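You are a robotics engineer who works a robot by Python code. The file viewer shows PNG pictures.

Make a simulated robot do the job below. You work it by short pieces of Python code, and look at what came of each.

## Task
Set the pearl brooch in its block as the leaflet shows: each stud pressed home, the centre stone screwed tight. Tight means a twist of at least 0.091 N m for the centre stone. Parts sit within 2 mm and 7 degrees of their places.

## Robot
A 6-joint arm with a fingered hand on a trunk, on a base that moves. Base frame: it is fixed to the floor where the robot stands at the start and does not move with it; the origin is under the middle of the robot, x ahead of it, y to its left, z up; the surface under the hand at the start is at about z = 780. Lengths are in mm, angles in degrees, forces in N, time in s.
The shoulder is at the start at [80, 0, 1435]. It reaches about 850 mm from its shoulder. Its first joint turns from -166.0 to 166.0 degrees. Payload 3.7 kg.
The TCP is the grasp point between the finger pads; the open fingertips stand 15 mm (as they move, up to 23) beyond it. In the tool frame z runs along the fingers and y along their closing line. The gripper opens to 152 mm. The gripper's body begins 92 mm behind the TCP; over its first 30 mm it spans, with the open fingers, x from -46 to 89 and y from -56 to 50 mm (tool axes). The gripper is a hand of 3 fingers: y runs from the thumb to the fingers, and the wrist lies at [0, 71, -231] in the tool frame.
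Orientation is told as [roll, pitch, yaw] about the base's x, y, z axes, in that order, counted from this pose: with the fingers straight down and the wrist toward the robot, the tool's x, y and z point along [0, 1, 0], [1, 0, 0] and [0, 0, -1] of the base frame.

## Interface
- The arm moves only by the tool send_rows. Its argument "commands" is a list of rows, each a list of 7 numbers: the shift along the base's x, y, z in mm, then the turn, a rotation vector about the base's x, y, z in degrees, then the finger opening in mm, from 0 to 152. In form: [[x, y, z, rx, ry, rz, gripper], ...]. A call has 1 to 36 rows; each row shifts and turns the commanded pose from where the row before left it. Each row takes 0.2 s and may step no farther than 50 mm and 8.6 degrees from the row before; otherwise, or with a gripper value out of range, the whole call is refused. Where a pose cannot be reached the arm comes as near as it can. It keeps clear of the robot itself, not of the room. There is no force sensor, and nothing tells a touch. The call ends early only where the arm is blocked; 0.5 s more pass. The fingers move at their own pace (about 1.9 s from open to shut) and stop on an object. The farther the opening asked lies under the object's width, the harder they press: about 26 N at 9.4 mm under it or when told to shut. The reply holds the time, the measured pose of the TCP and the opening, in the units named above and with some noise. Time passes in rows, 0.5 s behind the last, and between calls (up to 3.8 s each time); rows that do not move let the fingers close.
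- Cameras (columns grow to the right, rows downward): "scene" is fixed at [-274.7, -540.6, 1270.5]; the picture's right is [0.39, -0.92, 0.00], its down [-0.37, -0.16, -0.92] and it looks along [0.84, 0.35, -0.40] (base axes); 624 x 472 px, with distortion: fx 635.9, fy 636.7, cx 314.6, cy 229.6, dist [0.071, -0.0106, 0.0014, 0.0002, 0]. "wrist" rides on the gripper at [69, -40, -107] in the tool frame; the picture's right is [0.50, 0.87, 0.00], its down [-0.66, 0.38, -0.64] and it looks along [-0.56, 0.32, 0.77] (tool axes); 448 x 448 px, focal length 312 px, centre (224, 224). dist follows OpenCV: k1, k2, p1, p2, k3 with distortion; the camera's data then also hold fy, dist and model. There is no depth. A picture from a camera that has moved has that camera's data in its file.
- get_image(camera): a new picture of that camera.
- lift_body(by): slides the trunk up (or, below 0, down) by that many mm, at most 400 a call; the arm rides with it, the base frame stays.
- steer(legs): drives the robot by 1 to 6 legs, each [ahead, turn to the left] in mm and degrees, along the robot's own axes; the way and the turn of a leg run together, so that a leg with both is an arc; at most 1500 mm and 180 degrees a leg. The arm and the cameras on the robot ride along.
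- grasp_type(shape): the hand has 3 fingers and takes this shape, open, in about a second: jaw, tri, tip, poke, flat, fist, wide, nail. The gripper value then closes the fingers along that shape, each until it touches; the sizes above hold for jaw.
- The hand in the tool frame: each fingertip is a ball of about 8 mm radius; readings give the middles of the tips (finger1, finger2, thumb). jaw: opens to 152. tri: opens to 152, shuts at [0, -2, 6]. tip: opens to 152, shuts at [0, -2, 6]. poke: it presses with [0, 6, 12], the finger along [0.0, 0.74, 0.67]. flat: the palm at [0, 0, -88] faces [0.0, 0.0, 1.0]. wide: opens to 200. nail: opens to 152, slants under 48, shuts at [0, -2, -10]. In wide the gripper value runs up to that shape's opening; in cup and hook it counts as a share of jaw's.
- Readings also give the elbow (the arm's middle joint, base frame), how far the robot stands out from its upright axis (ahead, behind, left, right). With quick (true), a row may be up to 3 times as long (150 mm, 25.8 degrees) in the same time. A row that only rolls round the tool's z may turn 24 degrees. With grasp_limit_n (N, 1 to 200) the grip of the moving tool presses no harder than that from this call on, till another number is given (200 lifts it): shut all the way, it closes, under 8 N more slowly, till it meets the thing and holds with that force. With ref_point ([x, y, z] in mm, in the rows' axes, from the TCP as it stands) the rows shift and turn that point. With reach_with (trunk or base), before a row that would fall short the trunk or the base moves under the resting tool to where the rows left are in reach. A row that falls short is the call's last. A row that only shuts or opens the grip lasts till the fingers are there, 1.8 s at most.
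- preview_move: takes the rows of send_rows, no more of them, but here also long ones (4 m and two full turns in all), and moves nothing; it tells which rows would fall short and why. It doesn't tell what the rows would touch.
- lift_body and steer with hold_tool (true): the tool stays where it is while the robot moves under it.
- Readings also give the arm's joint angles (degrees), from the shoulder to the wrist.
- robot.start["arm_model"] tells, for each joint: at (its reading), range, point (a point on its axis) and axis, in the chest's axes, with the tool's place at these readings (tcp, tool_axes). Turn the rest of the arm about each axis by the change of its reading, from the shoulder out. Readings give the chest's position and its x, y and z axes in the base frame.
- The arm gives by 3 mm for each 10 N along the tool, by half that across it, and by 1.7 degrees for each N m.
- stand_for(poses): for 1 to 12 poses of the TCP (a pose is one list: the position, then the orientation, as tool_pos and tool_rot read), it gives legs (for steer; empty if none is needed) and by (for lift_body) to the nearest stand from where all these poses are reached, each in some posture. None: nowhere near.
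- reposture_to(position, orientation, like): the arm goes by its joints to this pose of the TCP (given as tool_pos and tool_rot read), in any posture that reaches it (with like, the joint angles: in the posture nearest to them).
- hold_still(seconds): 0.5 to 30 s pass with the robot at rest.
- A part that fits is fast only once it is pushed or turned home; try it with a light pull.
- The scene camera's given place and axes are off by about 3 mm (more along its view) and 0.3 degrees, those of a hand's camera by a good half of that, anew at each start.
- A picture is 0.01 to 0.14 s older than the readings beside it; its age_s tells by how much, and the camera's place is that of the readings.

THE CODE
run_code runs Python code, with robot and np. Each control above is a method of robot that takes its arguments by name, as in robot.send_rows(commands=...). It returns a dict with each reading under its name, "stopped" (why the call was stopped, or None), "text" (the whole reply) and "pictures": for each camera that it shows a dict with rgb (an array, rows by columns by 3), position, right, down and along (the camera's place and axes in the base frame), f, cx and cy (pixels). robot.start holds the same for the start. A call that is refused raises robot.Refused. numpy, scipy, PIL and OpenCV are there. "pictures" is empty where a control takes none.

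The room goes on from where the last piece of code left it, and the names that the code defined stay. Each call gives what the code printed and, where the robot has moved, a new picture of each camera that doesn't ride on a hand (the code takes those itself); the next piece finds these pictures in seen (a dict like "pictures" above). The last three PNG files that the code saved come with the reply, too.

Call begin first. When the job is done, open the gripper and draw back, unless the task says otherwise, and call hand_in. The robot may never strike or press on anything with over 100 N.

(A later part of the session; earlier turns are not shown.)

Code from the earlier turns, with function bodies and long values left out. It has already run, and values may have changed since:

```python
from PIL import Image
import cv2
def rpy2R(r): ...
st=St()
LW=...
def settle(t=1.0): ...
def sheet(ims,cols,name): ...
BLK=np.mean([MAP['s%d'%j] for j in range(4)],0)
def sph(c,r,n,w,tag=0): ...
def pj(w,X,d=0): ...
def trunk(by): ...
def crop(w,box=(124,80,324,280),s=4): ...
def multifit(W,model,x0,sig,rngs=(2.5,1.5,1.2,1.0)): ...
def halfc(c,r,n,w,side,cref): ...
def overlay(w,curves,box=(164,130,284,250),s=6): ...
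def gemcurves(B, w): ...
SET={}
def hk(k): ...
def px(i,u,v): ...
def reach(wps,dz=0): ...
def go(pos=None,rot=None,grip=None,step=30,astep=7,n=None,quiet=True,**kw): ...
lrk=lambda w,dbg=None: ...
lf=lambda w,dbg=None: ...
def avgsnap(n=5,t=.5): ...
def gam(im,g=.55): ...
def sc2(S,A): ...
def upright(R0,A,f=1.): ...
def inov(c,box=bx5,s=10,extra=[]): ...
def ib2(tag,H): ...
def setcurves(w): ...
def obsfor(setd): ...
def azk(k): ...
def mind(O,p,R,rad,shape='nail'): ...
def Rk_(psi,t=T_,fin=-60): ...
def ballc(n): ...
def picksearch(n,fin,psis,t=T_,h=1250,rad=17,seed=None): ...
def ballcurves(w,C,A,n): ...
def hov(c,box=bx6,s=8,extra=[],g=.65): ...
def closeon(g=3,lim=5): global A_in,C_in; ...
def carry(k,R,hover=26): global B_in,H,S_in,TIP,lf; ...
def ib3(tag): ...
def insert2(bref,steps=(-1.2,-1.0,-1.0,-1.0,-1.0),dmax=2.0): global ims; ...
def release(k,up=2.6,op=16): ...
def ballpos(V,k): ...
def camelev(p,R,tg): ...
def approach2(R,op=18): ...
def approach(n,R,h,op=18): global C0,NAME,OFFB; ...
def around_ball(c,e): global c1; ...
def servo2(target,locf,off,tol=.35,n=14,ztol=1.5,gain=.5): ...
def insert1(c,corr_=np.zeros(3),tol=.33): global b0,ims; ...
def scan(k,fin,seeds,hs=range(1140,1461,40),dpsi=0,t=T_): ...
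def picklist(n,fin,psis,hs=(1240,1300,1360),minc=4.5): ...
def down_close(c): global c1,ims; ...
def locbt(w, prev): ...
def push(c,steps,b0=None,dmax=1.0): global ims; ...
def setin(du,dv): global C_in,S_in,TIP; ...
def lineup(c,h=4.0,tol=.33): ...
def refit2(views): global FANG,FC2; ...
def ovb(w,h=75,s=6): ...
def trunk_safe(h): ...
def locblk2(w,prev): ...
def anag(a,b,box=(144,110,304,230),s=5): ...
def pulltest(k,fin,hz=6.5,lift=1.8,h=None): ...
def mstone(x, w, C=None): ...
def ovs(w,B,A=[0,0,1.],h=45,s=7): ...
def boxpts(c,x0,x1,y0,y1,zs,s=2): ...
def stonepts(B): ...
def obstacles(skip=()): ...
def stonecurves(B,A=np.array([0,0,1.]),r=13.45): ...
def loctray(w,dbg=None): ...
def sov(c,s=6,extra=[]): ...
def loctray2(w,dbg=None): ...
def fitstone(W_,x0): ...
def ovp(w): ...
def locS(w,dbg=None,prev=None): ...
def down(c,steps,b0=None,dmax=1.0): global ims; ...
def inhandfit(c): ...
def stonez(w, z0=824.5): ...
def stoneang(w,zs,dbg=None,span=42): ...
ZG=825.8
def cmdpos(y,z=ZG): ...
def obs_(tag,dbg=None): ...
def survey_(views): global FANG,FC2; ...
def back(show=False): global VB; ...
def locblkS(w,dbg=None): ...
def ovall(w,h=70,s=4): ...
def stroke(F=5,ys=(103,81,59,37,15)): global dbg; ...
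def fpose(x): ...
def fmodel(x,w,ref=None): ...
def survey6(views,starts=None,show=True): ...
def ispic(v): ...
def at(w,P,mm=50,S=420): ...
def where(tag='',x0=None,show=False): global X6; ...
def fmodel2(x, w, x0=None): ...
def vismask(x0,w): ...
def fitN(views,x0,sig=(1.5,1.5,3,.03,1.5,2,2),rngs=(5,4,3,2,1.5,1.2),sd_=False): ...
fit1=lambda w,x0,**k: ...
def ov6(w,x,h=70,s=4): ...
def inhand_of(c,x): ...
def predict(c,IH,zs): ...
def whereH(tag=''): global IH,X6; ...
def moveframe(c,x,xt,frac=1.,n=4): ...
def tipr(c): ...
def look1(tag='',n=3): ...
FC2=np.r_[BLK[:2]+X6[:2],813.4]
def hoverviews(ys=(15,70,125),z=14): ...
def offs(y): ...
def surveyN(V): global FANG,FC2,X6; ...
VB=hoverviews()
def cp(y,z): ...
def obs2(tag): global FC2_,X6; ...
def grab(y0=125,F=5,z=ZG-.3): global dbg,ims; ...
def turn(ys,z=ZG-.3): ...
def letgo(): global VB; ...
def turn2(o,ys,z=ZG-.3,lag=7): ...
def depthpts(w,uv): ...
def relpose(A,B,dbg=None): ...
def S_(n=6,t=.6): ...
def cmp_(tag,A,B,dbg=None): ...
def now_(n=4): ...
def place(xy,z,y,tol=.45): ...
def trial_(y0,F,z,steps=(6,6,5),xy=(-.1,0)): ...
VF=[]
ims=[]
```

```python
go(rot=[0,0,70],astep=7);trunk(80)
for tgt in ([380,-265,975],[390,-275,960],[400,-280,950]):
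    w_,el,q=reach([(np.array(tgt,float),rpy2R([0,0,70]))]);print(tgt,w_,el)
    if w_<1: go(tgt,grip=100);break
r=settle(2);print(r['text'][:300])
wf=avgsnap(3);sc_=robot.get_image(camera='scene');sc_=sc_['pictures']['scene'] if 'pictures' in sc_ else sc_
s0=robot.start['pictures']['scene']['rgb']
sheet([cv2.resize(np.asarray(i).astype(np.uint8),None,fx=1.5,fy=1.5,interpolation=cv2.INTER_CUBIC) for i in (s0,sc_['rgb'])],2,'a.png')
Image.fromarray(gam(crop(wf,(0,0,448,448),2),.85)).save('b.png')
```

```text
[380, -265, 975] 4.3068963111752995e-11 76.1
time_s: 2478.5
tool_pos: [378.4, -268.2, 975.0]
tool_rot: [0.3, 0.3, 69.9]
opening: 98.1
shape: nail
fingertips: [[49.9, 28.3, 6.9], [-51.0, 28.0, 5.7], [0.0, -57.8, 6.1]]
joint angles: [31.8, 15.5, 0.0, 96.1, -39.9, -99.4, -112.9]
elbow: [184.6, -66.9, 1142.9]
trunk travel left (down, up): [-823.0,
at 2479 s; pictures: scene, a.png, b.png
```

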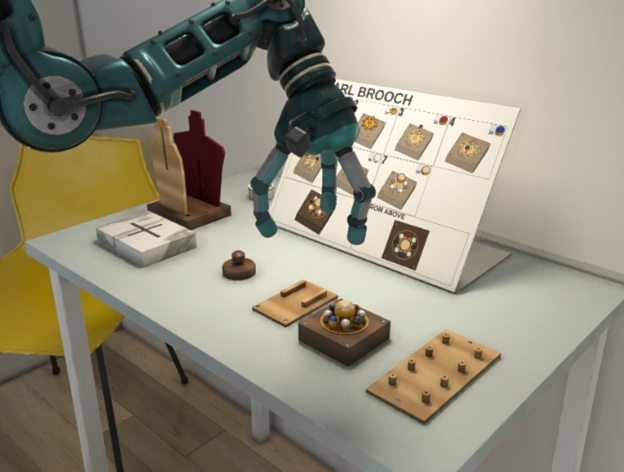

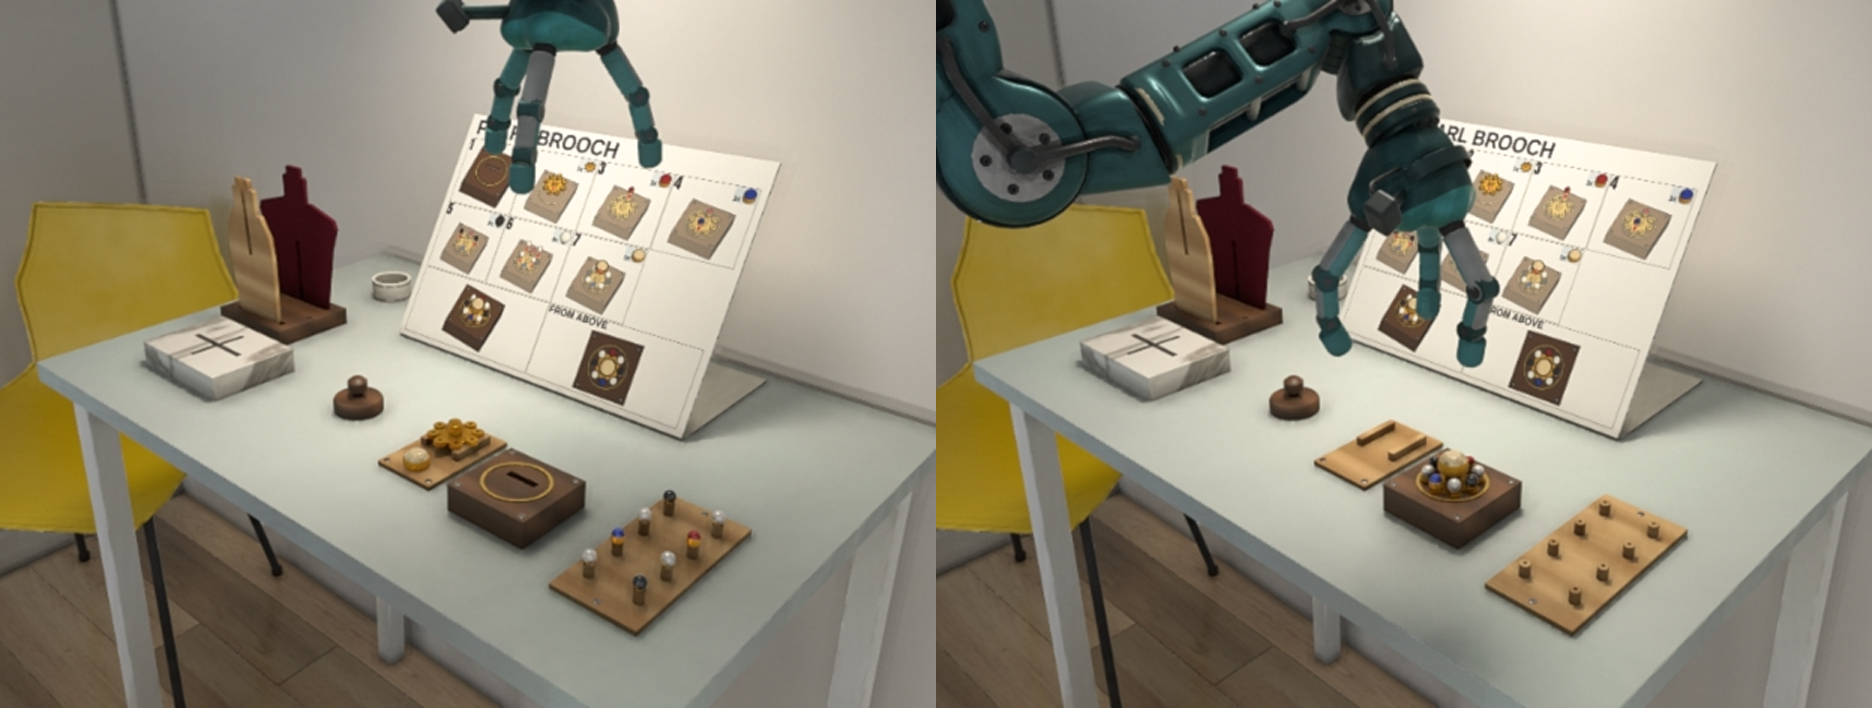

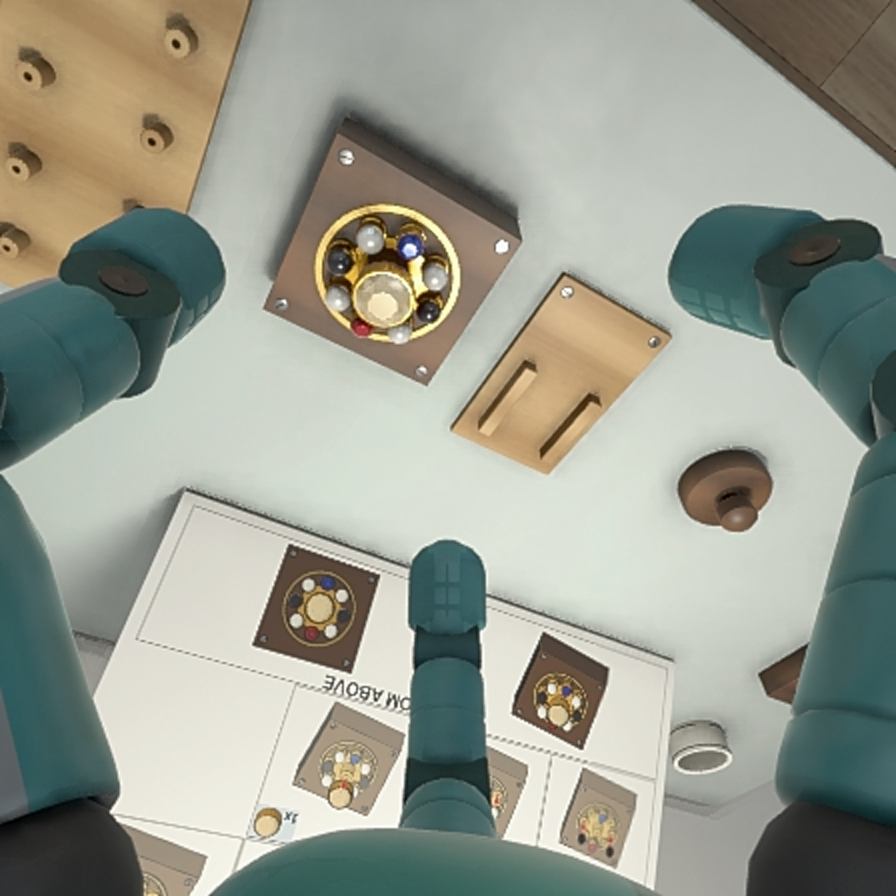

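Request:
hand_in()

```text
Handed in.
```

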